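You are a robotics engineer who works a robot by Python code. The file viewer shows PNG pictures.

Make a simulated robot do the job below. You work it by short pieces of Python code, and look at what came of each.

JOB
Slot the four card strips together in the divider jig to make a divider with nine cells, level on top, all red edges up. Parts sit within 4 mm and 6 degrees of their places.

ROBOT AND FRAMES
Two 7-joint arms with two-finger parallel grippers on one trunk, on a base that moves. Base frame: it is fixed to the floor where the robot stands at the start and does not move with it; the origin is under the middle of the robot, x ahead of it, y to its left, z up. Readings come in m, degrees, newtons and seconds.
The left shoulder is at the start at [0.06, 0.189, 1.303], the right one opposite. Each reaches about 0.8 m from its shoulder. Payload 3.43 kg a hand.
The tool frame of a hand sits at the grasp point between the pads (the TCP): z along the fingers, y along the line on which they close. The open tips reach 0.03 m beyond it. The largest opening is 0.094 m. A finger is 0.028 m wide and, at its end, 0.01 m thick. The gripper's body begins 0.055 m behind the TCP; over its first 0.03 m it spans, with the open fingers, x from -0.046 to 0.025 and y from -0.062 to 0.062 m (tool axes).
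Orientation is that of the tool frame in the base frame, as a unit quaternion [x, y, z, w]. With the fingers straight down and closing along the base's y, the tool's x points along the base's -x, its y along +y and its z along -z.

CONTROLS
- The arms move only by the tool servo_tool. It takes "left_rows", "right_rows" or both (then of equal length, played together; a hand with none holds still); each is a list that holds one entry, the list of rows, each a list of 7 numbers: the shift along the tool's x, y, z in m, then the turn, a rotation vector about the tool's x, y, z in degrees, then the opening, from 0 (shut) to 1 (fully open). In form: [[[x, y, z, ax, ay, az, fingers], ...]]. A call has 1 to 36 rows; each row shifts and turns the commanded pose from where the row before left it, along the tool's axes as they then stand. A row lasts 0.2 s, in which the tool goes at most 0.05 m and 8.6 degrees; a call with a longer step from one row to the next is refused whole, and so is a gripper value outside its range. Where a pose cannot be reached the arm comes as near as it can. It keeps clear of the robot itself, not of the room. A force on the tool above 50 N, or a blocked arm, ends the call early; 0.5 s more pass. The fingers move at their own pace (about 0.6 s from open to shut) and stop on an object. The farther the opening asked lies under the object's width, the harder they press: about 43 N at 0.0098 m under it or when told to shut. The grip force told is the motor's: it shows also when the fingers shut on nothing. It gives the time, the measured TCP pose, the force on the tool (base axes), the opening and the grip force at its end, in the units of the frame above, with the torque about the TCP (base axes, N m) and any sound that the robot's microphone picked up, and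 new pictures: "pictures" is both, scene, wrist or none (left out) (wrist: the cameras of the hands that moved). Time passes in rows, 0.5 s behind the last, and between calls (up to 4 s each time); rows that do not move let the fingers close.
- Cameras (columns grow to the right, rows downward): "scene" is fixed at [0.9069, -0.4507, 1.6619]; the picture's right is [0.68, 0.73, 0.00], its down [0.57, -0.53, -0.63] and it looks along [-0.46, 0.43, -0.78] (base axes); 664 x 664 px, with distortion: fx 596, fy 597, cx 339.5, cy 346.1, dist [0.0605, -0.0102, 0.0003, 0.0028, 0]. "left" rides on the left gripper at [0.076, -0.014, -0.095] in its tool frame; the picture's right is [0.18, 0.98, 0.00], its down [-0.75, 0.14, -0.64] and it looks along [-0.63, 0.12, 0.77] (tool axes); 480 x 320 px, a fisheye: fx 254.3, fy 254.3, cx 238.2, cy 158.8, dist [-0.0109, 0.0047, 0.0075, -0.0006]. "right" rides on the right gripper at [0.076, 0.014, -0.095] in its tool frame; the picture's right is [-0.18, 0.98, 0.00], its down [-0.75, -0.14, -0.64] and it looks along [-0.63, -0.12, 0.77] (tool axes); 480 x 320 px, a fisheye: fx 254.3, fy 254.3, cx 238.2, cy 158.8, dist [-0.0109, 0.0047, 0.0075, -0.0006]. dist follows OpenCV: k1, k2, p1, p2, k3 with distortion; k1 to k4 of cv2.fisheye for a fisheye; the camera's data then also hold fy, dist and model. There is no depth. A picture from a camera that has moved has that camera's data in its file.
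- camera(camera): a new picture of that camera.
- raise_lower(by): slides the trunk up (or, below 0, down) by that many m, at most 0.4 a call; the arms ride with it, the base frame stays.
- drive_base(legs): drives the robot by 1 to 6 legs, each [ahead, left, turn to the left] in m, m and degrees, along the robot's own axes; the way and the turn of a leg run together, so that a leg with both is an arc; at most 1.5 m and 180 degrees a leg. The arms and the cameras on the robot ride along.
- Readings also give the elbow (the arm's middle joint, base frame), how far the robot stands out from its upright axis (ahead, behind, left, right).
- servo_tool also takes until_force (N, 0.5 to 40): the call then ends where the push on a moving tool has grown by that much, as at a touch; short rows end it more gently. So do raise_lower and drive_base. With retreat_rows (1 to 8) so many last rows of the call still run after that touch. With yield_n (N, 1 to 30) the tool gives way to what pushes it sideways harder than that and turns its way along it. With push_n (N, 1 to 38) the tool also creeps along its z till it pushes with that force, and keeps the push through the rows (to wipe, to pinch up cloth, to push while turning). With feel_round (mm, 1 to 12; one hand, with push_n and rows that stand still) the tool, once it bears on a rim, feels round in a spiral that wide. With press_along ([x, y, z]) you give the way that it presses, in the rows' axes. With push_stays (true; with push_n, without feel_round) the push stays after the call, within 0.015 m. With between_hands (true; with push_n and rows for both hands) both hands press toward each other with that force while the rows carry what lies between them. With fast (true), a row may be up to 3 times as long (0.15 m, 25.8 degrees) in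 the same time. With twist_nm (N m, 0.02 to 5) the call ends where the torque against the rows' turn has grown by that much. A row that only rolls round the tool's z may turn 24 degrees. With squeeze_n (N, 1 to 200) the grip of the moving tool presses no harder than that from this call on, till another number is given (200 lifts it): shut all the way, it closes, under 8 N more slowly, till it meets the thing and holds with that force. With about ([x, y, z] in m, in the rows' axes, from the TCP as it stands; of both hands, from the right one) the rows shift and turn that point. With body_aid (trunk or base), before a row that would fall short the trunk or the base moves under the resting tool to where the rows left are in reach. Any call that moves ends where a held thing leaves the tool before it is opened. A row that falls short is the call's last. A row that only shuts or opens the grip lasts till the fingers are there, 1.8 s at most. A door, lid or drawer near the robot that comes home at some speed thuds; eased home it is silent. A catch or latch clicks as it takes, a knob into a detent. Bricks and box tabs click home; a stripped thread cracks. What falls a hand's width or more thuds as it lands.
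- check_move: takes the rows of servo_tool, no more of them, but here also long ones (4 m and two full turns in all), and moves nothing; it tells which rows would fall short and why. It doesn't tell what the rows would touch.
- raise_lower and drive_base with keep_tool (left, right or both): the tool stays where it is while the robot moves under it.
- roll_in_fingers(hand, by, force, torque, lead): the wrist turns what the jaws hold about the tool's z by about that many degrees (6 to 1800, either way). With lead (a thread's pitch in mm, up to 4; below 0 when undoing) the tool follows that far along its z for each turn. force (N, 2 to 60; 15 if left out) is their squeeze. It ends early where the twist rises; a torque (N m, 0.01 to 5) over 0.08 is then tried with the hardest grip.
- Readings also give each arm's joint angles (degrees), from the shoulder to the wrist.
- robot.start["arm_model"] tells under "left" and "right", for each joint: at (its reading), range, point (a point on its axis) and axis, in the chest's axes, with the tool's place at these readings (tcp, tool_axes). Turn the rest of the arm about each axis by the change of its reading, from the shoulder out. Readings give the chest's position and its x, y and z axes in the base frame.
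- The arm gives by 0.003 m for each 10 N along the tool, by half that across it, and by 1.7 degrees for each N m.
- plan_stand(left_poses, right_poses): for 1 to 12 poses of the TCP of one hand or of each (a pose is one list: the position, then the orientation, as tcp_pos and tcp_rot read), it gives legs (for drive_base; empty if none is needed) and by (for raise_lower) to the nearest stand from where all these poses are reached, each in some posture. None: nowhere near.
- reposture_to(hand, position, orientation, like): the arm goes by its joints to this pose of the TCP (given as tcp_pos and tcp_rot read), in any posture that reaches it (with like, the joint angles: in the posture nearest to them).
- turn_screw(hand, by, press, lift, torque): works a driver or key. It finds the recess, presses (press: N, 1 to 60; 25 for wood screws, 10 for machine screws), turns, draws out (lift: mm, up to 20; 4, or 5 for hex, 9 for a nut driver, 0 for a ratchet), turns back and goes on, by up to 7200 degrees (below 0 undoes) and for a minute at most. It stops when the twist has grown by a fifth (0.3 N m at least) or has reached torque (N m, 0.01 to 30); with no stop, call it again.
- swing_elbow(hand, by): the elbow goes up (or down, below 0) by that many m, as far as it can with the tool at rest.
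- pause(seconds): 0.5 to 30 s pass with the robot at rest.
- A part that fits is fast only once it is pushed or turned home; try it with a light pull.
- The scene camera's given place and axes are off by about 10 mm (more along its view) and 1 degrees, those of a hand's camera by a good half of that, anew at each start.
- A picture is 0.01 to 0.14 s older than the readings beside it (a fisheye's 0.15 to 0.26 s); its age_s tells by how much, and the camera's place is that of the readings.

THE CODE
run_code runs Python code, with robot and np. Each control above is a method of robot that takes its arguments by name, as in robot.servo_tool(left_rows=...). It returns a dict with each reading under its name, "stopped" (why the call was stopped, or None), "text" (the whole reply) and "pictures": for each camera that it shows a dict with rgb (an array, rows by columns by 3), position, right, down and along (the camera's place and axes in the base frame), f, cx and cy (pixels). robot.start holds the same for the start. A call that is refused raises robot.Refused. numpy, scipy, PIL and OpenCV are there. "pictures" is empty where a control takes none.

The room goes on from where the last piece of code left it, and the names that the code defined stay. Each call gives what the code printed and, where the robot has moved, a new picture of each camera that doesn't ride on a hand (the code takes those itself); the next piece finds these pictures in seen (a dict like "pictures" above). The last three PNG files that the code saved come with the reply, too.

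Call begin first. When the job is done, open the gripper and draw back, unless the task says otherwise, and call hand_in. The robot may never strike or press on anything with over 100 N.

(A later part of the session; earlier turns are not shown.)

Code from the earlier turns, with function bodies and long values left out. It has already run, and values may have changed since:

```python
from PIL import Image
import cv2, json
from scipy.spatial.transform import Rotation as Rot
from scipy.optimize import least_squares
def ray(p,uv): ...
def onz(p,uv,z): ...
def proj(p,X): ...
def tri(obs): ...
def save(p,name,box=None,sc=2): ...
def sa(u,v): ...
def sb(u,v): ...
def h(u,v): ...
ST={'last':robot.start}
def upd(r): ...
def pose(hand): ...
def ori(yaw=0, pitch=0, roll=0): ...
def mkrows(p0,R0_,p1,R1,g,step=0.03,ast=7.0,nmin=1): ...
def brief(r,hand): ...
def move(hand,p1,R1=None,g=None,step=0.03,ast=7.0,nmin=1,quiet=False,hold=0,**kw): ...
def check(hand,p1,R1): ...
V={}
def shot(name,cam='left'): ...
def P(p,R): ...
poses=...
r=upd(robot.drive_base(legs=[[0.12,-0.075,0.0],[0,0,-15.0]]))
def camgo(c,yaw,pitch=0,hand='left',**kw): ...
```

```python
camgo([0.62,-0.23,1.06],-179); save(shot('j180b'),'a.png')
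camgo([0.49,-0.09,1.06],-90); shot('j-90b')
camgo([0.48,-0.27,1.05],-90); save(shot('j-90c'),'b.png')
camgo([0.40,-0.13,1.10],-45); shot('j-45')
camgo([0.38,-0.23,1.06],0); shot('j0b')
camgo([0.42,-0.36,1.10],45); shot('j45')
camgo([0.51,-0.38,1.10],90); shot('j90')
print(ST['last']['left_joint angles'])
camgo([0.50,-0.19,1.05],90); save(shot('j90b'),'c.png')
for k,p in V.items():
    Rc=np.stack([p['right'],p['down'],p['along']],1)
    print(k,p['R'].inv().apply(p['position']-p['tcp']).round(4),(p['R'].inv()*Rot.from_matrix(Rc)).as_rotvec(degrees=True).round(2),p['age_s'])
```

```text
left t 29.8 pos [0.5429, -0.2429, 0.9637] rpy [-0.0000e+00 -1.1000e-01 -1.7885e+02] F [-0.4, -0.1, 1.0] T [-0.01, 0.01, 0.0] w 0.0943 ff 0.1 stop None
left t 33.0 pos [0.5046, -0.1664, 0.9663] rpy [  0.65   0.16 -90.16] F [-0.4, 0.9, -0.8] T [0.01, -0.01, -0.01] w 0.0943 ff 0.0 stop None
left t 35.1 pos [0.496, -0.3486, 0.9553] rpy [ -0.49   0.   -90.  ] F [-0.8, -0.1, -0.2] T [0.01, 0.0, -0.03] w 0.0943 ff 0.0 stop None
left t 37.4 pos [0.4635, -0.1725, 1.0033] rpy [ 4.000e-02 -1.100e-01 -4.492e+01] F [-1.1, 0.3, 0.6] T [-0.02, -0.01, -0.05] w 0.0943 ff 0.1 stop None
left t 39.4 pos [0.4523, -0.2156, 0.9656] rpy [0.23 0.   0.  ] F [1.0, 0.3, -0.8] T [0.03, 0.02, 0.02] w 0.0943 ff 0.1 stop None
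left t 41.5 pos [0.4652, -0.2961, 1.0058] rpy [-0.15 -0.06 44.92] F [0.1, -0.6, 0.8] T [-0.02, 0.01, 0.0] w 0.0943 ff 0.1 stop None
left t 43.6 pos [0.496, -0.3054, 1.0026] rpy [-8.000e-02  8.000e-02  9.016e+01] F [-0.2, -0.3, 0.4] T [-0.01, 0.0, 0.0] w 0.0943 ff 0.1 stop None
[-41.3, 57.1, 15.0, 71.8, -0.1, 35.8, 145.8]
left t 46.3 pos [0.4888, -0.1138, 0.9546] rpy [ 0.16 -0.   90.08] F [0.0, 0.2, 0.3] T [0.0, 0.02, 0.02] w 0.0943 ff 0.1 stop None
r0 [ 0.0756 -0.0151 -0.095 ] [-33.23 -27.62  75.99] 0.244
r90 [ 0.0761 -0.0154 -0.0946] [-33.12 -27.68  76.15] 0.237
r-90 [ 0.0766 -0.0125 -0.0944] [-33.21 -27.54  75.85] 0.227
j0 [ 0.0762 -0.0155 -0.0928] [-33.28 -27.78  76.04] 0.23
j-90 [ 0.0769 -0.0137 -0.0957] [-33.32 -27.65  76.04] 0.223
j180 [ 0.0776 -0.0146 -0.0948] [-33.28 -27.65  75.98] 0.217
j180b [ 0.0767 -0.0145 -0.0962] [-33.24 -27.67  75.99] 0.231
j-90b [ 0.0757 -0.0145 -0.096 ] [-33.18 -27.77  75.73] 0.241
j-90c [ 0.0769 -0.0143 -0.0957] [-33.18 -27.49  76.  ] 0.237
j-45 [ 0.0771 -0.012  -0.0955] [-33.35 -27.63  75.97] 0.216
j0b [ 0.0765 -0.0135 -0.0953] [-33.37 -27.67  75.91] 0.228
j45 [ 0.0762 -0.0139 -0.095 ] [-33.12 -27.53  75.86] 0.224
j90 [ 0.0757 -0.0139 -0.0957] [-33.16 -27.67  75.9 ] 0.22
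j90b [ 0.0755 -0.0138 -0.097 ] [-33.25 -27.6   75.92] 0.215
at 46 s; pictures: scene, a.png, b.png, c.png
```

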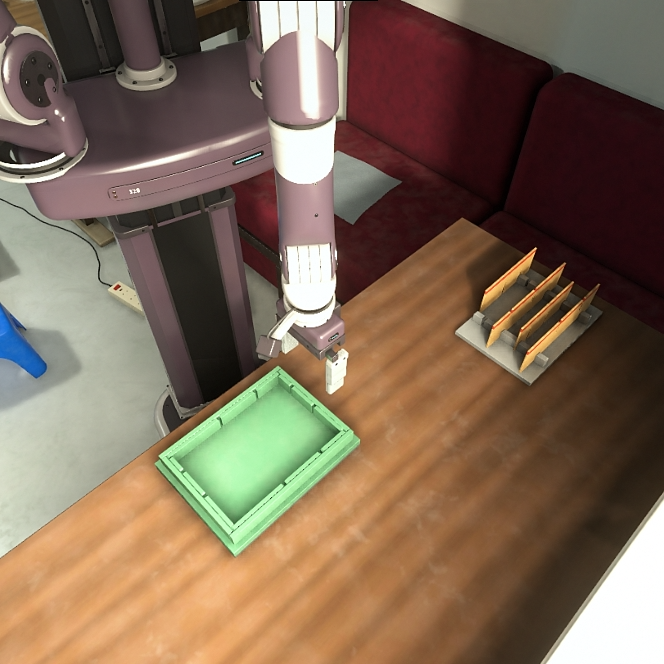

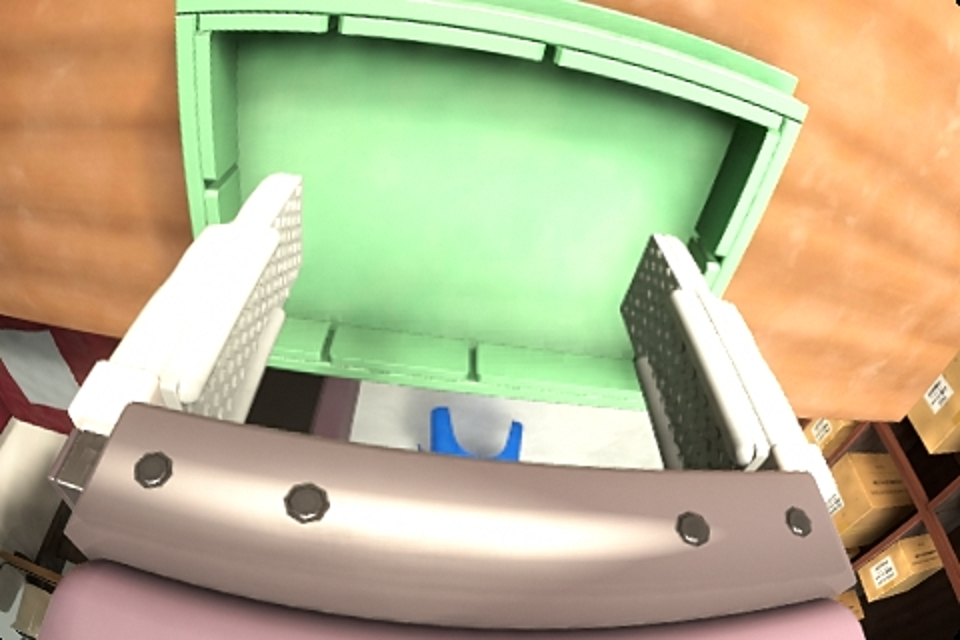

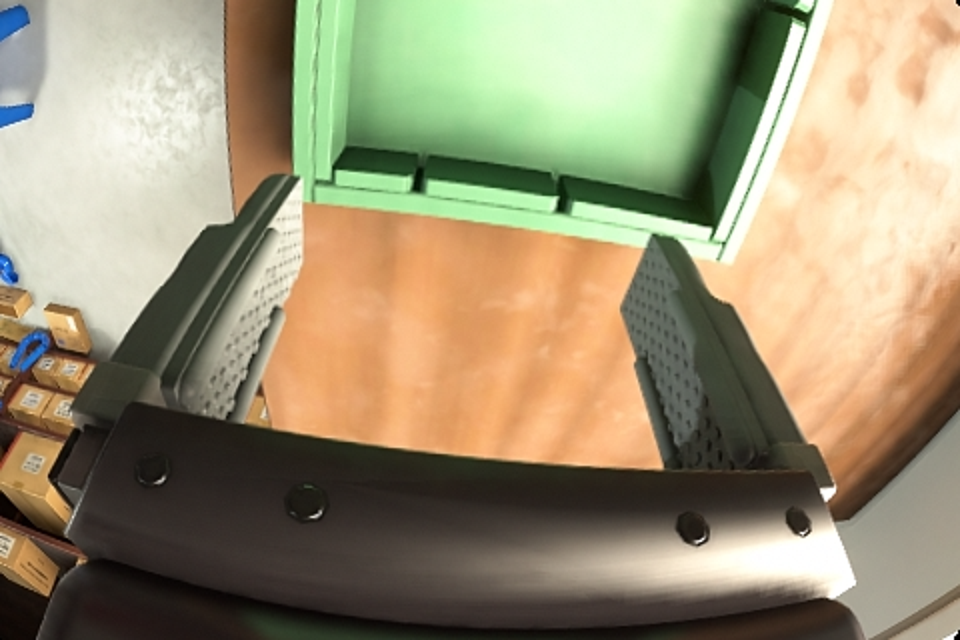

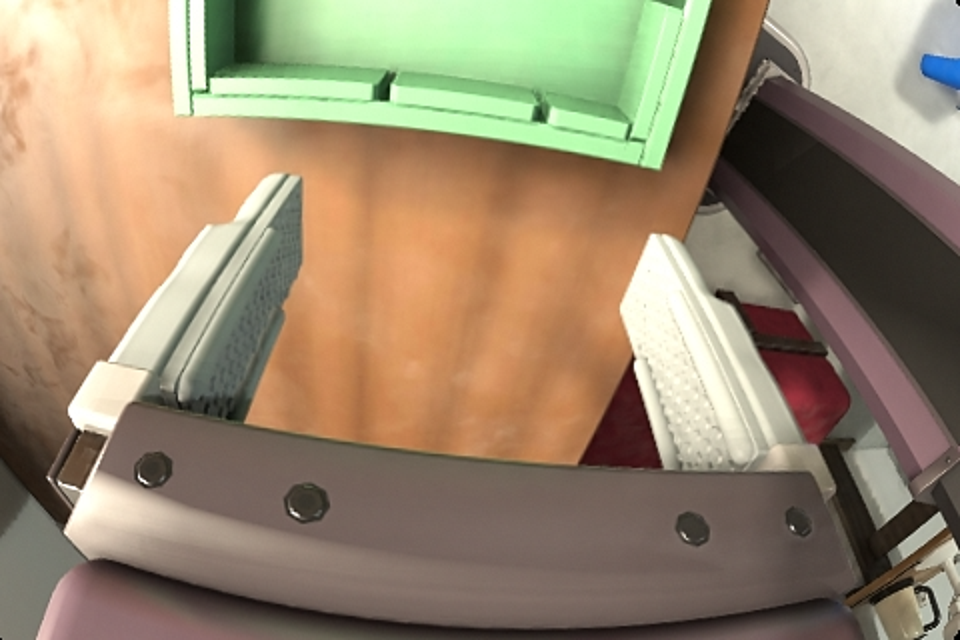

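```python
for n,obs in [('A -x-y',[('j-90',(305,362)),('j180',(632,281))]),('B +x-y',[('j-90',(563,392)),('j180b',(808,106)),('j-90c',(733,263))]),
  ('C +x+y',[('j0',(599,339)),('j-90',(686,37)),('j90b',(175,115))]),('D -x+y',[('j0',(695,68)),('j90b',(660,169))])]:
    X,e=tri([(V[k],h(*uv)) for k,uv in obs]); print(n,X.round(4),e)
def sheet(keys,name,sc=1.0,cols=2):
    ims=[Image.fromarray(V[k]['rgb']).resize((int(480*sc),int(320*sc)),Image.BICUBIC) for k in keys]
    W,H=ims[0].size; rows=(len(ims)+cols-1)//cols
    o=Image.new('RGB',(W*cols,H*rows))
    for i,m in enumerate(ims): o.paste(m,((i%cols)*W,(i//cols)*H))
    o.save(name)
sheet(['j-90b','j-45','j0b','j45','j90'],'a.png',1.5)
save(V['j-90c'],'b.png',(150,55,300,125),8)
save(V['j180b'],'c.png',(140,0,300,60),8)
```

```text
A -x-y [ 0.4317 -0.3649  0.8869] [array([ 1.8, -1.5]), array([0.7, 2.6])]
B +x-y [ 0.6073 -0.359   0.8878] [array([ 1.1, -1.4]), array([-1.7,  1.6]), array([0.1, 3.5])]
C +x+y [ 0.6041 -0.125   0.8786] [array([-0.4,  0.7]), array([2.5, 1.7]), array([4.7, 0.8])]
D -x+y [ 0.4221 -0.1326  0.8814] [array([-0.5, -0.1]), array([0. , 0.7])]
at 46 s; pictures: a.png, b.png, c.png
```

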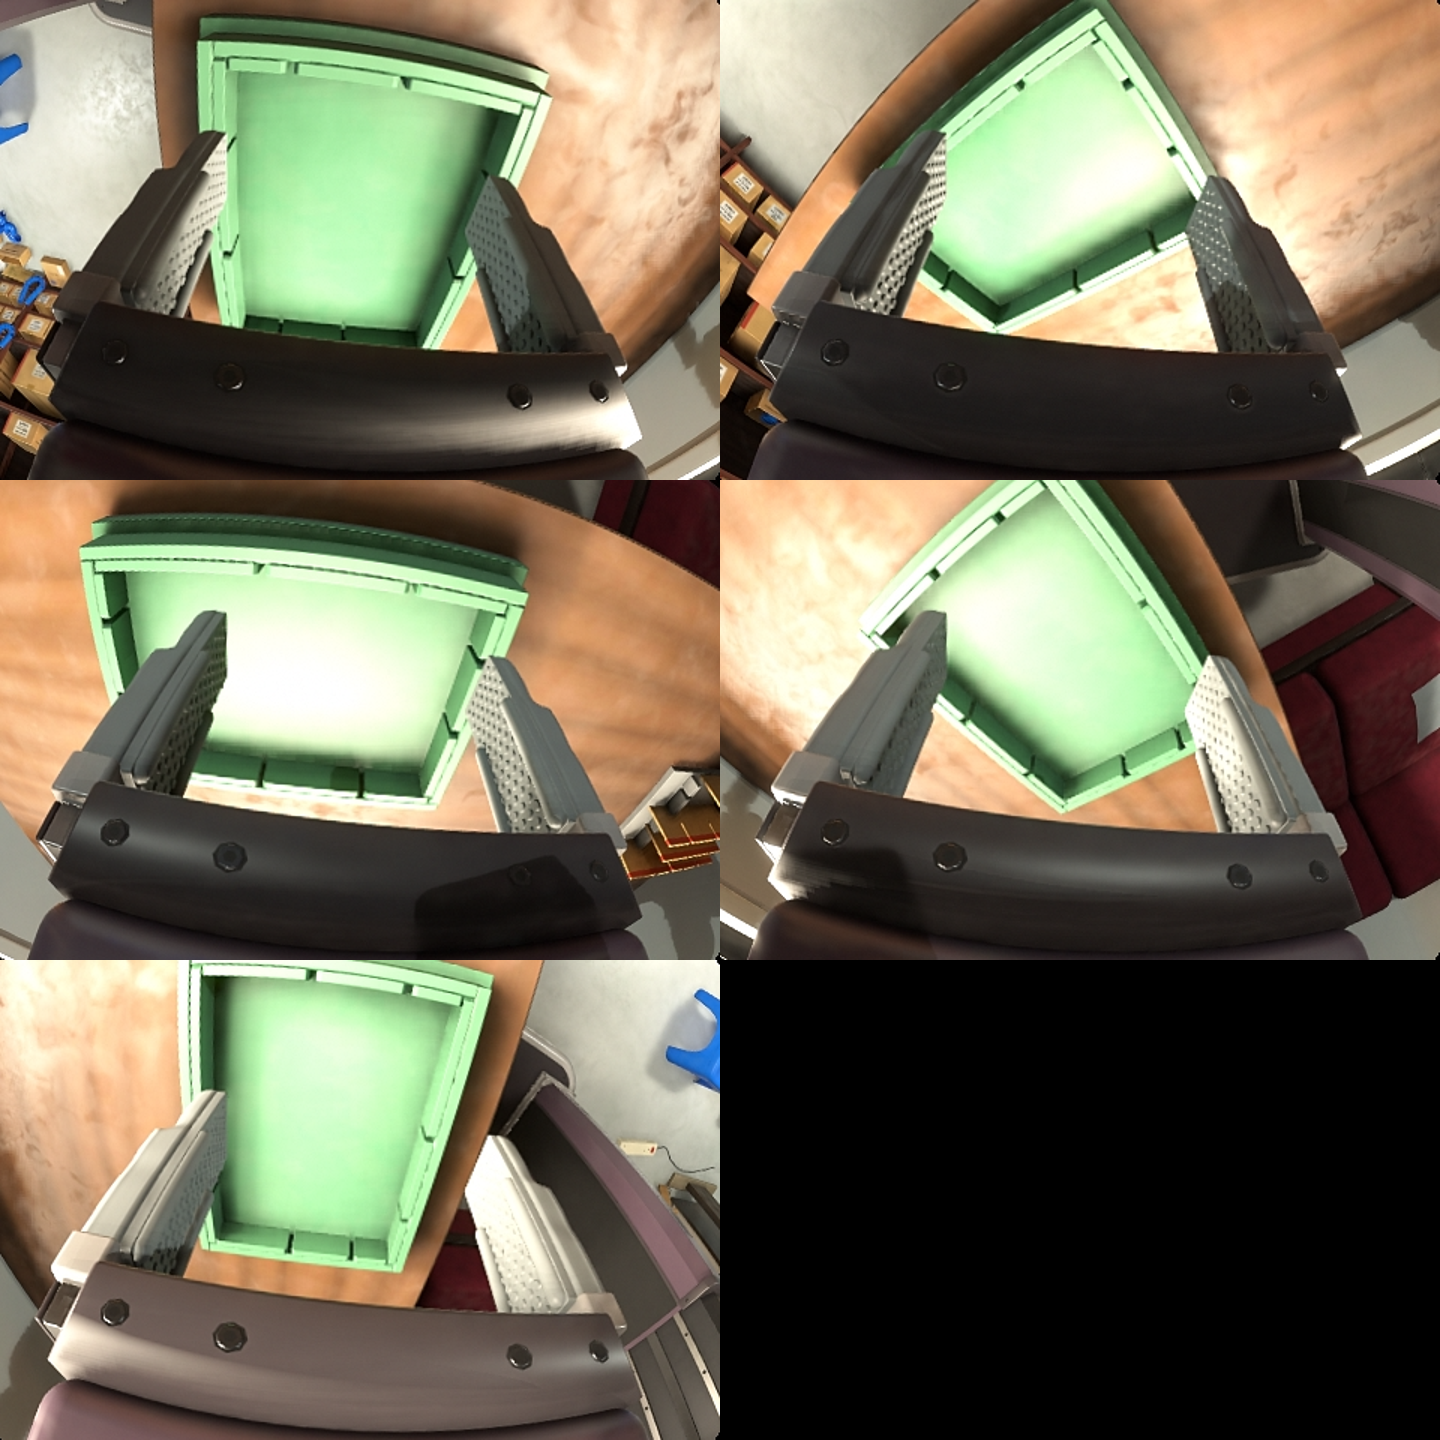

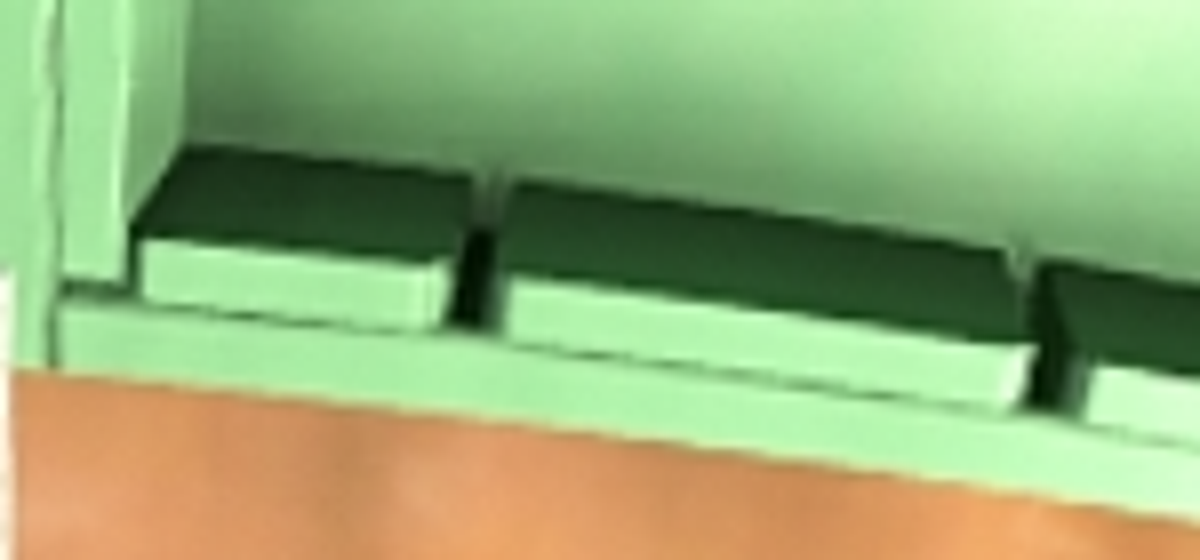

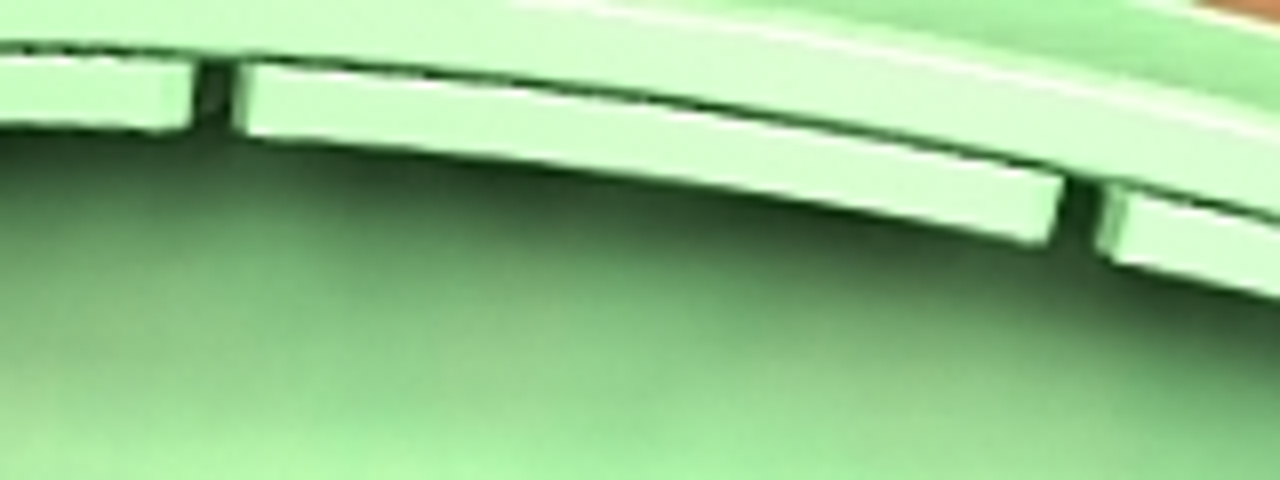

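```python
def s15(u,v,ox,oy): return ((u-ox)/1.5-1/6,(v-oy)/1.5-1/6)
OB={'j0':{k:h(*v) for k,v in dict(W1=(415,36),W2=(573,60),S1=(226,96),S2=(231,189),N1=(649,146),N2=(621,234),E1=(390,305),E2=(512,319),C=(599,339),D=(695,68)).items()},
'j-90':{k:h(*v) for k,v in dict(N2=(519,18),W2=(315,98),W1=(315,228),E2=(631,143),E1=(590,263),S1=(371,361),S2=(451,369),A=(305,362),B=(563,392),C=(686,37)).items()},
'j180':{k:h(*v) for k,v in dict(N2=(240,58),N1=(244,156),S2=(675,120),S1=(644,210),W2=(328,226),W1=(462,241),A=(632,281)).items()},
'j180b':{k:h(*v) for k,v in dict(E2=(334,23),E1=(551,55),N2=(213,183),S2=(716,260),W2=(324,360),W1=(474,378),B=(808,106)).items()},
'j-90c':{k:h(*v) for k,v in dict(S1=(419,184),S2=(562,204),B=(733,263)).items()},
'j90b':{k:h(*v) for k,v in dict(N2=(386,92),N1=(540,112),C=(175,115),D=(660,169)).items()},
'j-90b':{k:s15(*v,0,0) for k,v in dict(N1=(292,66),N2=(405,82),D=(198,41),C=(551,96)).items()},
'j-45':{k:s15(*v,720,0) for k,v in dict(D=(1097,8),N1=(1127,82),N2=(1174,152),W2=(1021,86),B=(996,333),E1=(1079,286),E2=(1156,248)).items()},
'j0b':{k:s15(*v,0,480) for k,v in dict(A=(80,547),D=(528,593),W1=(259,569),W2=(410,588),S1=(107,619),C=(435,811)).items()},
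'j45':{k:s15(*v,720,480) for k,v in dict(B=(860,626),S2=(934,574),S1=(1000,517),C=(1062,814),W1=(1142,606)).items()},
'j90':{k:s15(*v,0,960) for k,v in dict(S2=(311,974),S1=(408,988),A=(493,976),C=(199,1250),D=(402,1272),W1=(430,1139)).items()}}
CAMR=Rot.from_rotvec(np.mean([(p['R'].inv()*Rot.from_matrix(np.stack([p['right'],p['down'],p['along']],1))).as_rotvec() for p in V.values()],0))
CAMT=np.array([0.076,-0.014,-0.095])
def camRT(p): return Rot.from_matrix(np.stack([p['right'],p['down'],p['along']],1)),np.array(p['position'],float)
def withRT(p,R,t):
    q=dict(p);M=R.as_matrix();q['right'],q['down'],q['along'],q['position']=M[:,0],M[:,1],M[:,2],t;return q
def corr(p,he,src='cam',d=None):
    # tool pose from camera data or from TCP reading, then corrected mount
    if src=='cam':
        Rc,tc=camRT(p);Rt=Rc*CAMR.inv();tt=tc-Rt.apply(CAMT)
    else: Rt,tt=p['R'],p['tcp']
    if d is not None: tt=tt+d[:3];Rt=Rot.from_rotvec(d[3:])*Rt
    q=withRT(p,Rt*CAMR*Rot.from_rotvec(he[3:6]),tt+Rt.apply(CAMT+he[:3]));q['tt']=tt;q['Rt']=Rt
    return q
def jigpts(j):
    cx,cy,yaw,z,a,b,g,x1,x2,y1,y2=j
    L=dict(A=(-a,-b),B=(a,-b),C=(a,b),D=(-a,b),W1=(-a+g,y1),W2=(-a+g,y2),E1=(a-g,y1),E2=(a-g,y2),S1=(x1,-b+g),S2=(x2,-b+g),N1=(x1,b-g),N2=(x2,b-g))
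    c,s=np.cos(yaw),np.sin(yaw)
    return {k:np.array([cx+c*u-s*v,cy+s*u+c*v,z]) for k,(u,v) in L.items()}
j0=np.array([0.516,-0.245,0.03,0.885,0.088,0.117,0.011,-0.04,0.01,-0.01,0.06])
for src in ('cam','tcp'):
    def f(x):
        Pp=jigpts(x[6:]);out=[]
        for k,o in OB.items():
            q=corr(V[k],x[:6],src)
            out.append((proj(q,[Pp[n] for n in o])-np.array(list(o.values()))).ravel())
        out.append(x[:3]/0.005*0.5);out.append(x[3:6]/0.01*0.5)
        return np.concatenate(out)
    sol=least_squares(f,np.r_[np.zeros(6),j0],loss='soft_l1',x_scale=0.01)
    print(src,'rms',np.sqrt(np.mean(sol.fun**2)),'he',(sol.x[:3]*1000).round(2),np.degrees(sol.x[3:6]).round(2),'jig',sol.x[6:].round(4))
    if src=='cam': HE=sol.x[:6].copy();J=sol.x[6:].copy()
```

```text
cam rms 1.3380628138574981 he [-5.45  1.19 -0.81] [0.45 0.06 0.48] jig [ 0.515  -0.2462  0.0252  0.89    0.0868  0.1167  0.0112 -0.0412  0.0106
 -0.0145  0.0575]
tcp rms 1.2569170006575585 he [-6.41  2.05 -7.76] [ 0.8  -0.1   0.35] jig [ 0.5147 -0.2465  0.0257  0.8962  0.0864  0.1167  0.0111 -0.0408  0.0108
 -0.0143  0.0574]
at 46 s; pictures: none, as the robot has not moved
```

```python
from scipy.ndimage import map_coordinates, gaussian_filter, gaussian_filter1d
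MASK=np.zeros((320,480),np.uint8)
for poly in ([(272,165),(308,170),(308,280),(255,420),(480,455),(660,462),(612,310),(645,228),(680,228),(730,290),(840,450),(960,640),(0,640),(50,440),(100,350),(200,218)],):
    cv2.fillPoly(MASK,[(np.array(poly)/2).astype(np.int32)],1)
MASK=cv2.dilate(MASK,np.ones((5,5),np.uint8))
def j2w(j,uv,dz=0):
    c,s=np.cos(j[2]),np.sin(j[2]);uv=np.atleast_2d(uv)
    return np.stack([j[0]+c*uv[:,0]-s*uv[:,1],j[1]+s*uv[:,0]+c*uv[:,1],np.full(len(uv),j[3])+dz],1)
# model m: cx,cy,yaw,z,a,b,t1 (seam inset),t2 (inner inset)
def edgesamples():
    E=[]
    for kind in range(3):
        for ax in (0,1):
            for sg in (-1,1):
                half=0.098 if ax==0 else 0.068
                if kind==0: half+=0.014
                for t in np.arange(-half,half+1e-6,0.004):
                    gs=(J[9],J[10]) if ax==0 else (J[7],J[8])
                    if kind>0 and min(abs(t-g) for g in gs)<0.006: continue
                    E.append((kind,ax,sg,t))
    return np.array(E)
ES=edgesamples()
def epts(m,E,dt=0,dn=0):
    ins=np.choose(E[:,0].astype(int),[0,m[6],m[7]])
    n=E[:,2]*(np.where(E[:,1]==0,m[4],m[5])-ins+dn);t=E[:,3]+dt
    return j2w(m,np.where(E[:,1:2]==0,np.stack([n,t],1),np.stack([t,n],1)))
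def samp(img,uv): 
    return np.stack([map_coordinates(img[...,c],[uv[...,1],uv[...,0]],order=3 if False else 1,mode='nearest') for c in range(img.shape[2])],-1)
def detect(q,m,rng=2.5,mask=MASK):
    img=q['rgb'].astype(float);H,W=img.shape[:2]
    u=proj(q,epts(m,ES));t=proj(q,epts(m,ES,dt=0.001))-u;t/=np.linalg.norm(t,axis=1,keepdims=True)
    n=np.stack([-t[:,1],t[:,0]],1);o=proj(q,epts(m,ES,dn=0.001))-u;n*=np.sign((n*o).sum(1))[:,None]
    s=np.arange(-6,6.01,0.25)
    prof=np.mean([samp(img,u[:,None]+n[:,None]*s[None,:,None]+k*t[:,None]) for k in (-2,-1,0,1,2)],0)
    ok=(u[:,0]>4)&(u[:,0]<W-5)&(u[:,1]>4)&(u[:,1]<H-5)
    ok&=(epts(m,ES)-q['position'])@q['along']>0
    if mask is not None: ok&=mask[np.clip(u[:,1],0,H-1).astype(int),np.clip(u[:,0],0,W-1).astype(int)]==0
    g1=gaussian_filter1d(prof,2.5,axis=1,order=1)*4;g2=gaussian_filter1d(prof.mean(2),2.5,axis=1,order=2)*16
    sc=np.where((ES[:,0]==1)[:,None],g2*1.5,np.where((ES[:,0]==2)[:,None],g1.mean(2),np.linalg.norm(g1,axis=2)/1.7))
    win=np.abs(s)<=rng;sc=np.where(win,sc,-1e3);i=sc.argmax(1);ar=np.arange(len(i))
    ok&=(sc[ar,i]>10)&(np.abs(s[i])<rng-0.1)
    a,b,c=sc[ar,i-1],sc[ar,i],sc[ar,np.minimum(i+1,len(s)-1)]
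    off=s[i]+0.25*np.clip(0.5*(a-c)/np.minimum(a-2*b+c,-1e-9),-1,1)
    return ES[ok],(u+n*off[:,None])[ok],n[ok]
def eres(q,m,D): return ((proj(q,epts(m,D[0]))-D[1])*D[2]).sum(1)
JK=list(OB.keys())
M=np.r_[J[:6],0.008,0.014];DV={k:np.zeros(6) for k in JK}
# first pose per view from picked points
Pp=jigpts(J)
for k in JK:
    o=OB[k]
    DV[k]=least_squares(lambda d:np.r_[(proj(corr(V[k],HE,'cam',d),[Pp[n] for n in o])-np.array(list(o.values()))).ravel()/0.6,d[:3]/0.0015,d[3:]/0.004],np.zeros(6),x_scale=0.001).x
for it,rng in enumerate((3,2,1.5,1.5)):
    DD={k:detect(corr(V[k],HE,'cam',DV[k]),M,rng) for k in JK}
    def f(x):
        he=x[:6];m=x[6:14];out=[]
        for i,k in enumerate(JK):
            d=x[14+6*i:20+6*i]
            r=eres(corr(V[k],he,'cam',d),m,DD[k])/0.5
            out+= [np.sign(r)*np.sqrt(2*(np.sqrt(1+r*r)-1)),d[:3]/0.001,d[3:]/0.0025]
        out+=[he[:3]/0.004,he[3:]/0.008]
        return np.concatenate(out)
    x=least_squares(f,np.r_[HE,M,np.concatenate([DV[k] for k in JK])],x_scale=0.001).x
    HE=x[:6];M=x[6:14];DV={k:x[14+6*i:20+6*i] for i,k in enumerate(JK)}
print('he',(HE[:3]*1000).round(2),np.degrees(HE[3:]).round(2),'M',M.round(4))
for k in JK:
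    q=corr(V[k],HE,'cam',DV[k]);r=eres(q,M,DD[k])
    print(k,len(r),'mad %.2f'%np.median(np.abs(r)),'d cam',(DV[k][:3]*1000).round(1),np.degrees(DV[k][3:]).round(2),'d tcp',((q['tt']-V[k]['tcp'])*1000).round(1),(q['Rt']*V[k]['R'].inv()).as_rotvec(degrees=True).round(2))
def ortho(q,m,z=None,res=0.00025,ext=(0.10,0.13)):
    us=np.arange(-ext[0],ext[0],res);vs=np.arange(-ext[1],ext[1],res)
    U,W=np.meshgrid(us,vs,indexing='ij')
    X=j2w(m,np.stack([U.ravel(),W.ravel()],1))
    if z is not None: X[:,2]=z
    uv=proj(q,X).reshape(*U.shape,2).astype(np.float32)
    return cv2.remap(q['rgb'],uv[...,0],uv[...,1],cv2.INTER_CUBIC)
for n,k in zip('abc',('j0','j-90','j90')):
    Image.fromarray(ortho(corr(V[k],HE,'cam',DV[k]),M)).save(n+'.png')
```

```text
he [-5.56  1.42  0.11] [0.43 0.09 0.33] M [ 0.5154 -0.2459  0.0276  0.8903  0.0866  0.1164  0.0076  0.0141]
j0 367 mad 0.10 d cam [0.1 1.4 1.5] [ 0.06 -0.03  0.09] d tcp [ 0.2 -0.3 -0.6] [ 0.05 -0.14 -0.03]
j-90 345 mad 0.10 d cam [ 0.5  0.3 -1. ] [ 0.06  0.07 -0.04] d tcp [ 0.8  1.1 -0.2] [ 0.02 -0.02 -0.11]
j180 209 mad 0.10 d cam [-1.4  0.3 -0.2] [ 0.04  0.08 -0.05] d tcp [ 0.1  0.9 -0.3] [ 0.    0.11 -0.08]
j180b 263 mad 0.10 d cam [ 0.4 -0.3 -0.5] [ 0.24  0.08 -0.08] d tcp [1.1 0.3 0.7] [ 0.24  0.1  -0.12]
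j-90c 189 mad 0.09 d cam [0.1 0.1 0.3] [ 0.04 -0.09 -0.05] d tcp [-0.2  1.3  0.8] [ 0.18 -0.14 -0.05]
j90b 146 mad 0.13 d cam [-0.2 -0.5 -0.8] [ 0.05 -0.02 -0.09] d tcp [-0.5 -0.   1.2] [ 0.04  0.   -0.04]
j-90b 230 mad 0.11 d cam [ 0.2  0.6 -0.6] [-0.04 -0.09  0.06] d tcp [-0.4  0.3  0.4] [-0.13  0.09  0.22]
j-45 276 mad 0.15 d cam [-0.5 -1.2 -0.4] [0.03 0.09 0.06] d tcp [0.3 1.  0.1] [ 0.05 -0.02  0.05]
j0b 336 mad 0.14 d cam [ 0.4 -0.4 -0.3] [0.03 0.07 0.1 ] d tcp [0.  0.2 0.2] [ 0.1  -0.04  0.13]
j45 325 mad 0.08 d cam [ 0.1 -0.3  0.2] [0.07 0.16 0.04] d tcp [-0.3 -0.5  0. ] [-0.06  0.21  0.15]
j90 310 mad 0.11 d cam [0.3 0.  1.8] [-0.02 -0.   -0.06] d tcp [0.3 0.3 2.4] [-0.04 -0.09 -0.03]
at 46 s; pictures: a.png, b.png, c.png
```

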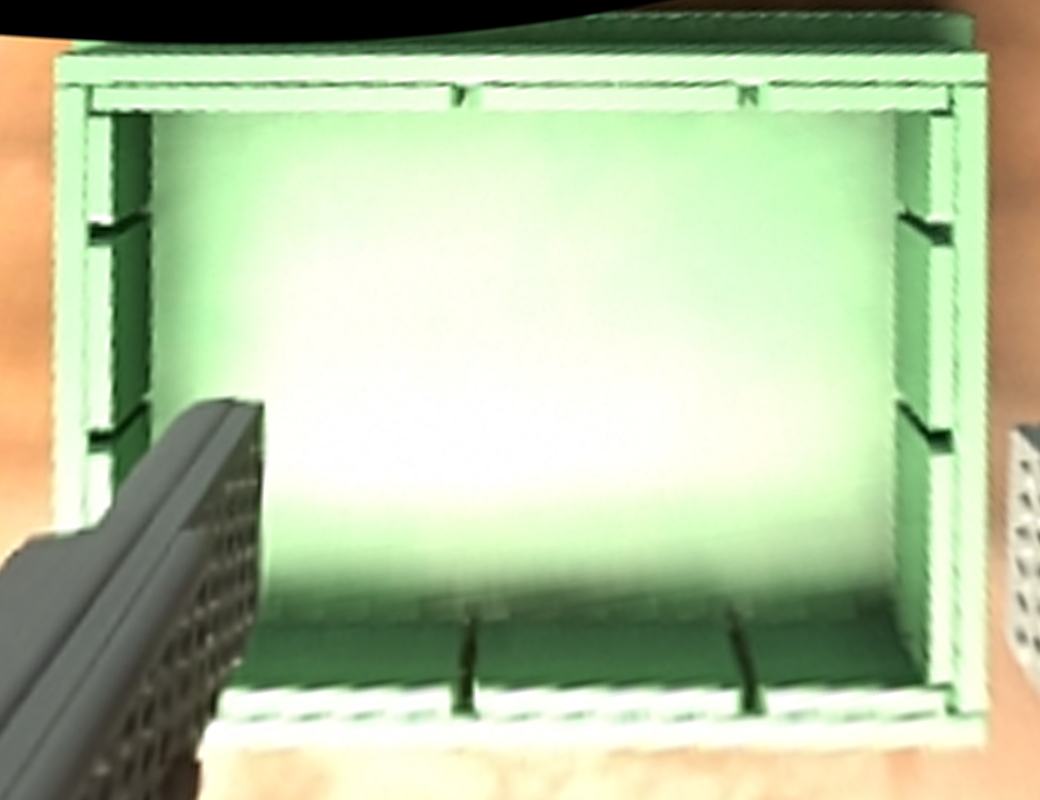

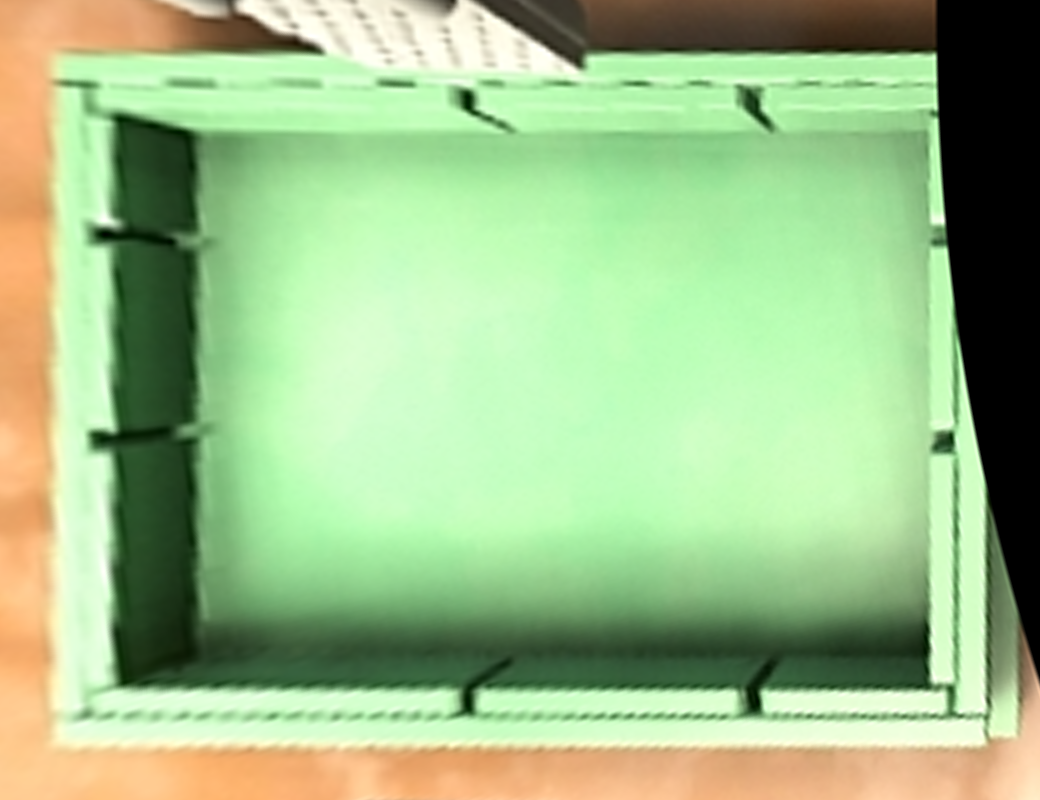

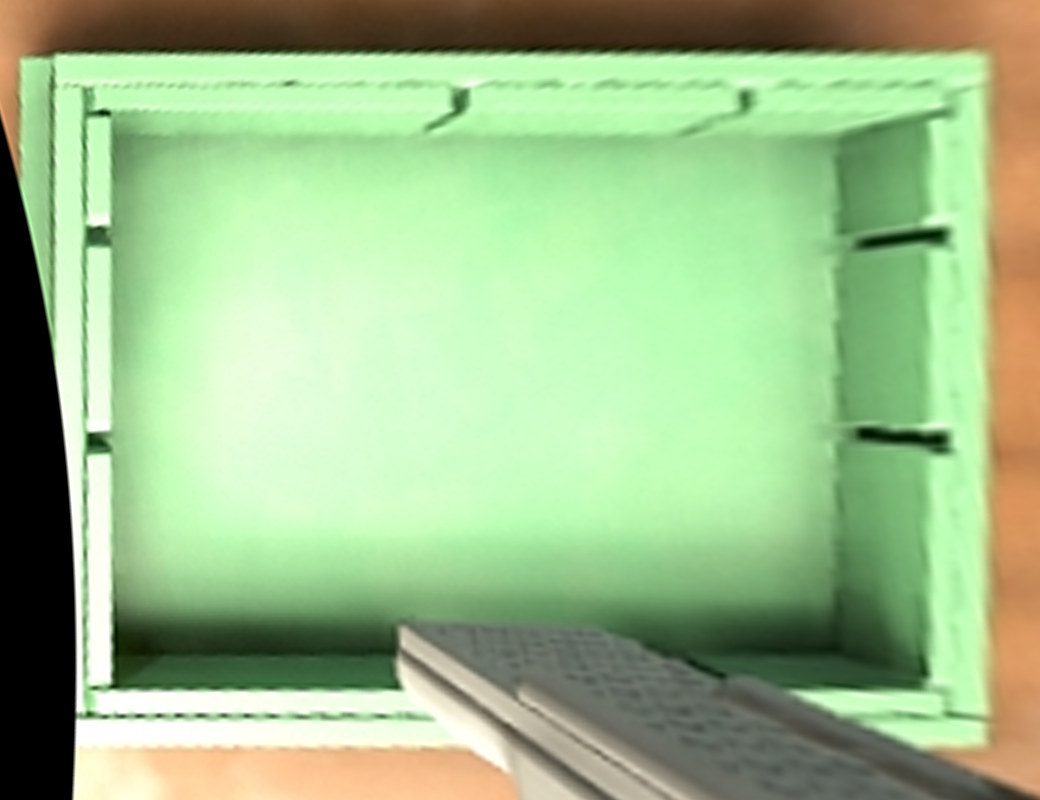

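```python
move('left',[0.49,-0.20,1.03],ori(45))
def camgo2(c,R,hand='left',**kw):
    off=np.array([0.076,-0.014 if hand=='left' else 0.014,-0.095])
    return move(hand,np.array(c)-R.apply(off),R,hold=3,**kw)
camgo2([0.49,-0.24,1.10],ori(0,22)); shot('jt1')
camgo2([0.42,-0.16,1.10],ori(0,0,22)); shot('jt2')
camgo2([0.42,-0.30,1.10],ori(0,0,-22)); shot('jt3')
sheet(['jt1','jt2','jt3'],'a.png',1.0)
move('left',[0.52,-0.05,1.06],ori(0))
camgo([0.49,0.27,1.10],0); shot('k0')
camgo([0.55,0.27,1.10],0); shot('k0b')
camgo([0.52,0.16,1.10],45); shot('k45')
camgo([0.62,0.13,1.10],90); shot('k90')
print(ST['last']['left_joint angles'])
camgo([0.70,0.28,1.12],170); shot('k180')
print(ST['last']['left_joint angles'])
sheet(['k0','k0b','k45','k90','k180'],'b.png',1.5)
```

```text
left t 48.3 pos [0.4887, -0.1971, 1.0325] rpy [2.600e-01 2.000e-02 4.492e+01] F [0.2, -0.7, 0.5] T [-0.01, -0.01, -0.02] w 0.0943 ff 0.1 stop None
left t 50.6 pos [0.5242, -0.2276, 0.9849] rpy [-0.29 21.9  -0.29] F [0.4, -0.4, 0.1] T [-0.02, -0.02, -0.02] w 0.0943 ff 0.1 stop None
left t 52.6 pos [0.4959, -0.1821, 1.0064] rpy [-22.01  -0.07   0.25] F [-0.9, -0.2, -0.7] T [0.0, 0.02, 0.01] w 0.0943 ff 0.0 stop None
left t 54.8 pos [0.495, -0.2482, 1.016] rpy [20.39 -0.13  0.09] F [-0.2, 0.8, -0.2] T [-0.01, 0.01, 0.0] w 0.0943 ff 0.2 stop None
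left t 56.7 pos [0.5217, -0.0502, 1.0599] rpy [ 0.   -0.11 -0.23] F [-0.7, -0.7, 0.0] T [0.0, 0.02, -0.02] w 0.0943 ff 0.1 stop None
left t 60.3 pos [0.5637, 0.2844, 1.0057] rpy [ 0.11  0.   -0.23] F [0.1, -0.6, 0.5] T [-0.01, 0.05, -0.02] w 0.0943 ff 0.0 stop None
left t 61.6 pos [0.626, 0.2828, 1.0053] rpy [-0.11  0.11  0.11] F [-0.7, -0.2, -1.0] T [0.0, 0.02, -0.04] w 0.0943 ff 0.1 stop None
left t 63.7 pos [0.5663, 0.2232, 1.0055] rpy [ 0.32 -0.13 45.18] F [-0.4, -0.1, 0.2] T [0.03, 0.02, 0.01] w 0.0943 ff 0.0 stop None
left t 65.8 pos [0.605, 0.2072, 1.0045] rpy [ 0.    0.65 90.  ] F [-0.3, 0.5, 0.5] T [0.02, -0.01, 0.02] w 0.0943 ff 0.1 stop None
[30.9, 52.8, 5.3, 103.1, 1.7, 18.8, 71.7]
left t 68.9 pos [0.6234, 0.2779, 1.0252] rpy [-3.300e-01 -1.400e-01  1.699e+02] F [0.6, -0.1, -0.6] T [-0.04, 0.06, -0.03] w 0.0943 ff 0.1 stop None
[38.7, 54.4, 3.2, 94.4, -0.8, 27.8, 146.3]
at 69 s; pictures: scene, a.png, b.png
```

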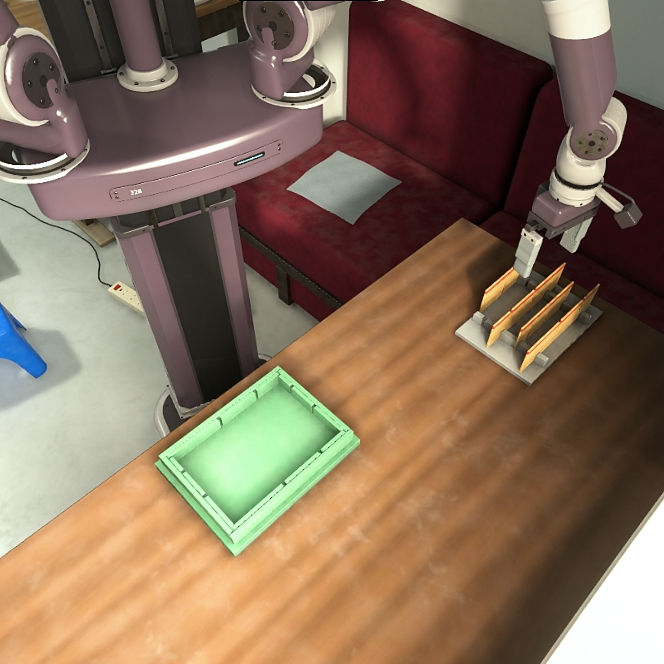

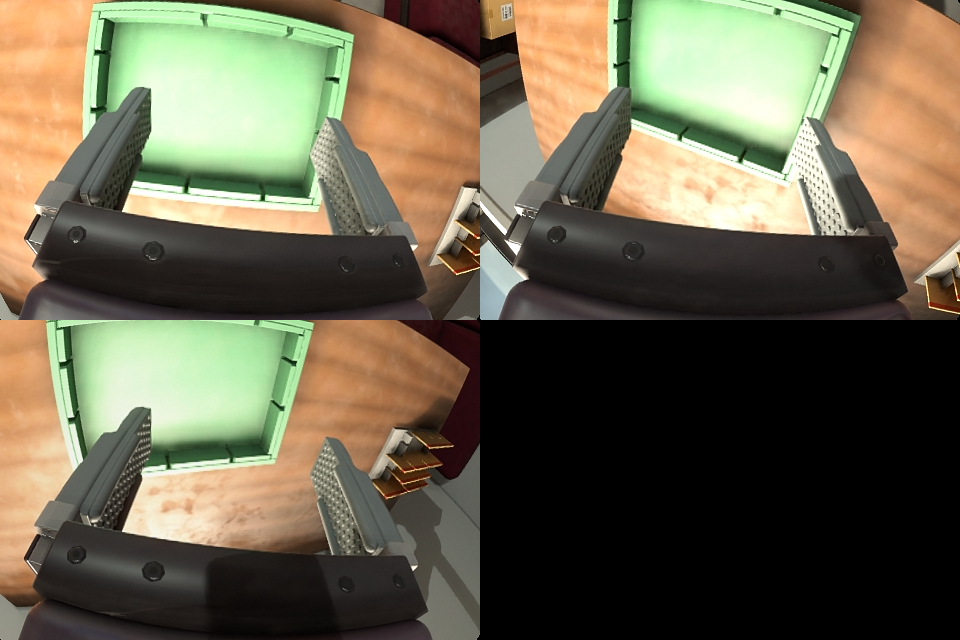

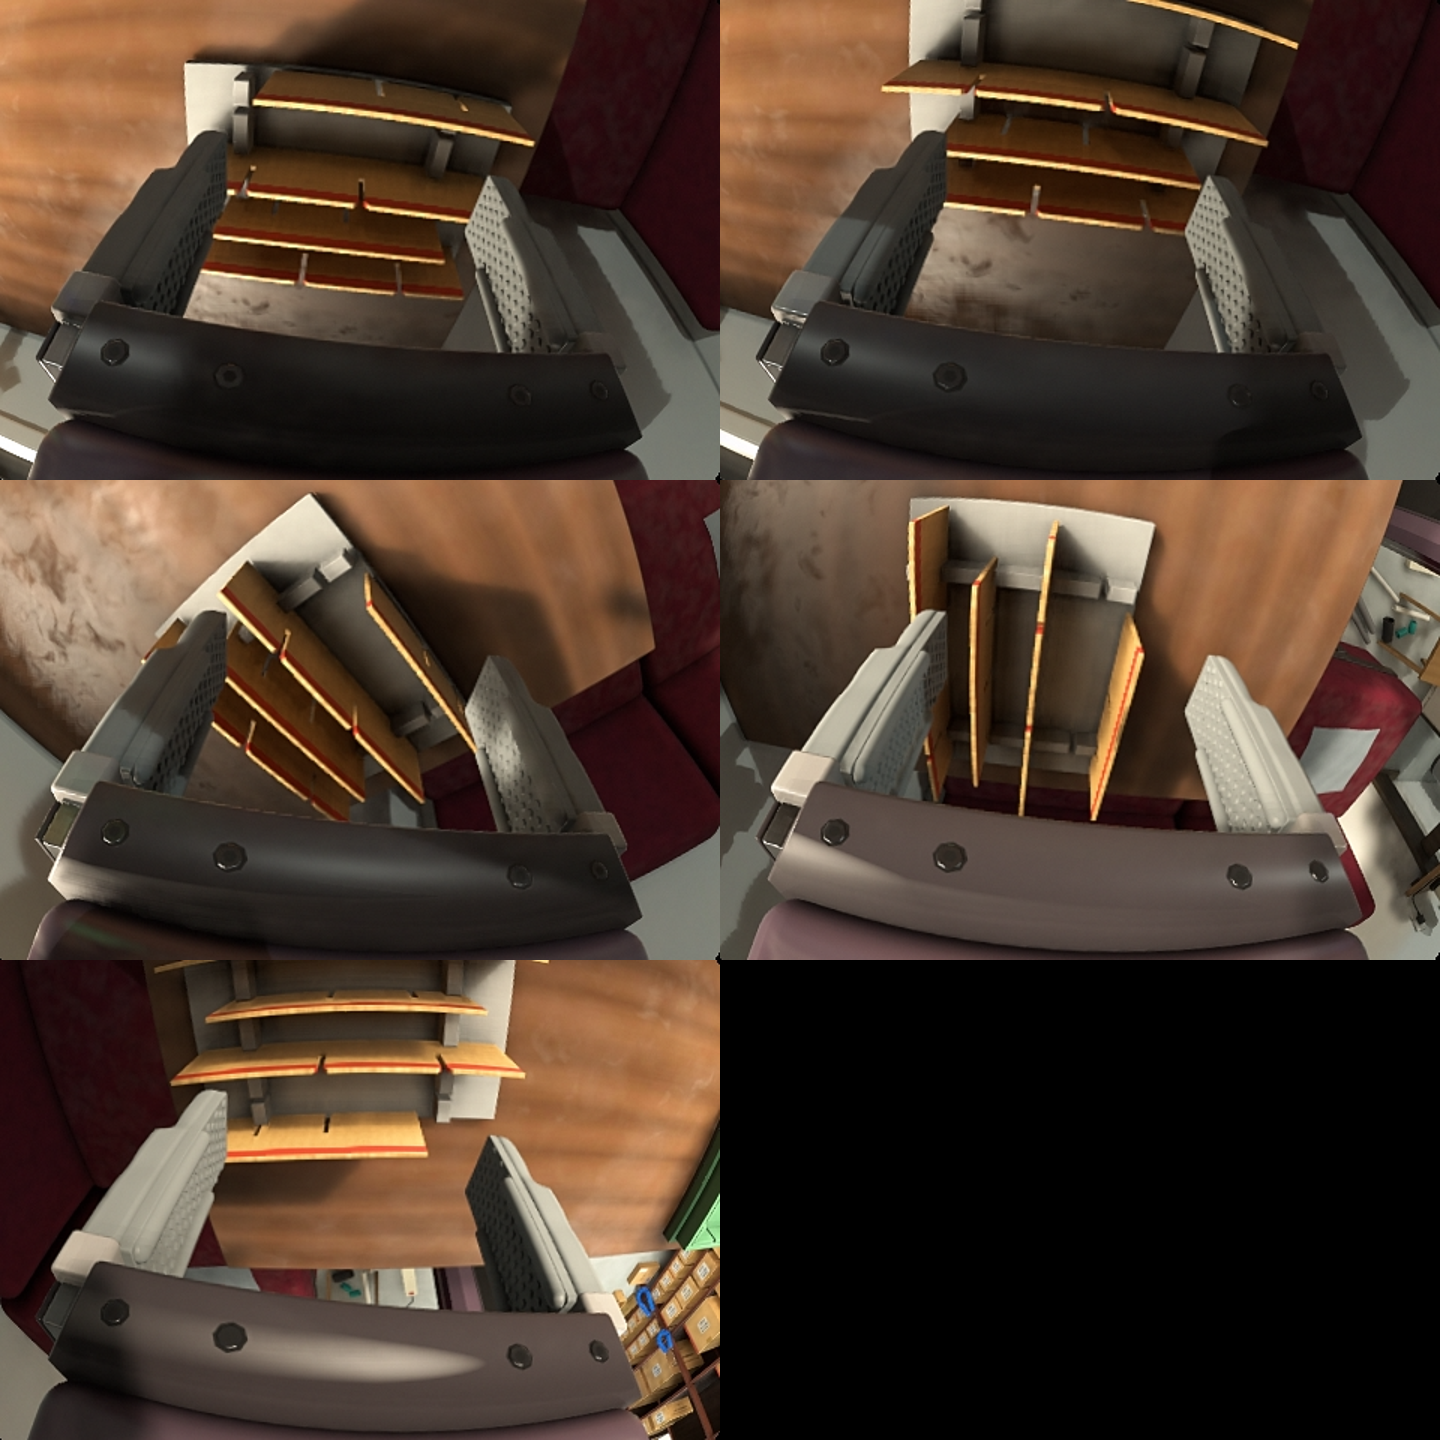

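```python
def corr(p,he=None,src='avg',d=None):
    if he is None: he=HE
    Rc,tc=camRT(p);Rt=Rc*CAMR.inv();tt=tc-Rt.apply(CAMT)
    if src=='tcp': Rt,tt=p['R'],p['tcp']
    if src=='avg':
        tt=(tt+p['tcp'])/2;Rt=Rot.from_rotvec((p['R']*Rt.inv()).as_rotvec()*0.4)*Rt
    if d is not None: tt=tt+d[:3];Rt=Rot.from_rotvec(d[3:])*Rt
    q=withRT(p,Rt*CAMR*Rot.from_rotvec(he[3:6]),tt+Rt.apply(CAMT+he[:3]));q['tt']=tt;q['Rt']=Rt
    return q
def rob(r): return np.sign(r)*np.sqrt(2*(np.sqrt(1+r*r)-1))
def track(p,mask=MASK,rngs=(3.5,2.5,1.5,1.5),sp=0.0008,sr=0.002,verbose=True):
    d=np.zeros(6)
    for rng in rngs:
        D=detect(corr(p,HE,'avg',d),M,rng,mask)
        d=least_squares(lambda d:np.r_[rob(eres(corr(p,HE,'avg',d),M,D)/0.4),d[:3]/sp,d[3:]/sr],d,x_scale=0.001).x
    q=corr(p,HE,'avg',d);r=eres(q,M,D)
    if verbose: print('track n',len(r),'mad %.2f'%np.median(np.abs(r)),(d[:3]*1000).round(1),np.degrees(d[3:]).round(2))
    return q,d,D
JK=list(OB.keys())+['jt1','jt2','jt3']
for k in JK:
    _,DV[k],DD[k]=track(V[k],verbose=False)
for it in range(2):
    DD={k:detect(corr(V[k],HE,'avg',DV[k]),M,1.5) for k in JK}
    def f(x):
        he=x[:6];m=x[6:14];out=[]
        for i,k in enumerate(JK):
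            d=x[14+6*i:20+6*i]
            out+= [rob(eres(corr(V[k],he,'avg',d),m,DD[k])/0.4),d[:3]/0.0006,d[3:]/0.0015]
        out+=[he[:3]/0.004,he[3:]/0.008]
        return np.concatenate(out)
    x=least_squares(f,np.r_[HE,M,np.concatenate([DV[k] for k in JK])],x_scale=0.001).x
    HE=x[:6];M=x[6:14];DV={k:x[14+6*i:20+6*i] for i,k in enumerate(JK)}
print('he',(HE[:3]*1000).round(2),np.degrees(HE[3:]).round(2),'M',M.round(4))
for k in JK:
    r=eres(corr(V[k],HE,'avg',DV[k]),M,DD[k]);print(k,len(r),'mad %.2f'%np.median(np.abs(r)),(DV[k][:3]*1000).round(1),np.degrees(DV[k][3:]).round(2))
save(V['k0'],'a.png',(110,30,370,210),5)
save(V['k180'],'b.png',(100,0,380,140),5)
save(V['k90'],'c.png',(110,0,310,240),5)
```

```text
he [-5.3   1.19  6.99] [0.43 0.17 0.26] M [ 0.5153 -0.2461  0.0291  0.883   0.0867  0.1167  0.0076  0.0141]
j0 366 mad 0.10 [0.2 0.4 0.5] [ 0.03 -0.07  0.03]
j-90 346 mad 0.10 [ 0.5  0.5 -0.6] [ 0.05  0.03 -0.07]
j180 209 mad 0.10 [-1.   0.4 -0.2] [ 0.03  0.07 -0.06]
j180b 263 mad 0.09 [ 0.6  0.  -0. ] [ 0.17  0.09 -0.08]
j-90c 188 mad 0.09 [0.1 0.2 0.5] [ 0.04 -0.08 -0.07]
j90b 146 mad 0.13 [-0.6 -0.1  0.1] [ 0.02  0.01 -0.06]
j-90b 230 mad 0.11 [-0.3  0.2 -0.2] [-0.06 -0.02  0.11]
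j-45 276 mad 0.15 [-0.3 -0.3 -0.2] [0.02 0.05 0.04]
j0b 337 mad 0.15 [ 0.1 -0.2 -0.2] [0.03 0.02 0.09]
j45 326 mad 0.08 [-0.2 -0.6 -0. ] [0.01 0.13 0.07]
j90 310 mad 0.11 [0.2 0.  2.1] [-0.02 -0.03 -0.05]
jt1 312 mad 0.11 [-0.1 -0.3 -0.9] [-0.06  0.03 -0.  ]
jt2 263 mad 0.14 [ 1.  -0.4 -1.5] [ 0.06  0.08 -0.  ]
jt3 288 mad 0.10 [-0.3  0.2  0.6] [ 0.03 -0.05  0.01]
at 69 s; pictures: a.png, b.png, c.png
```

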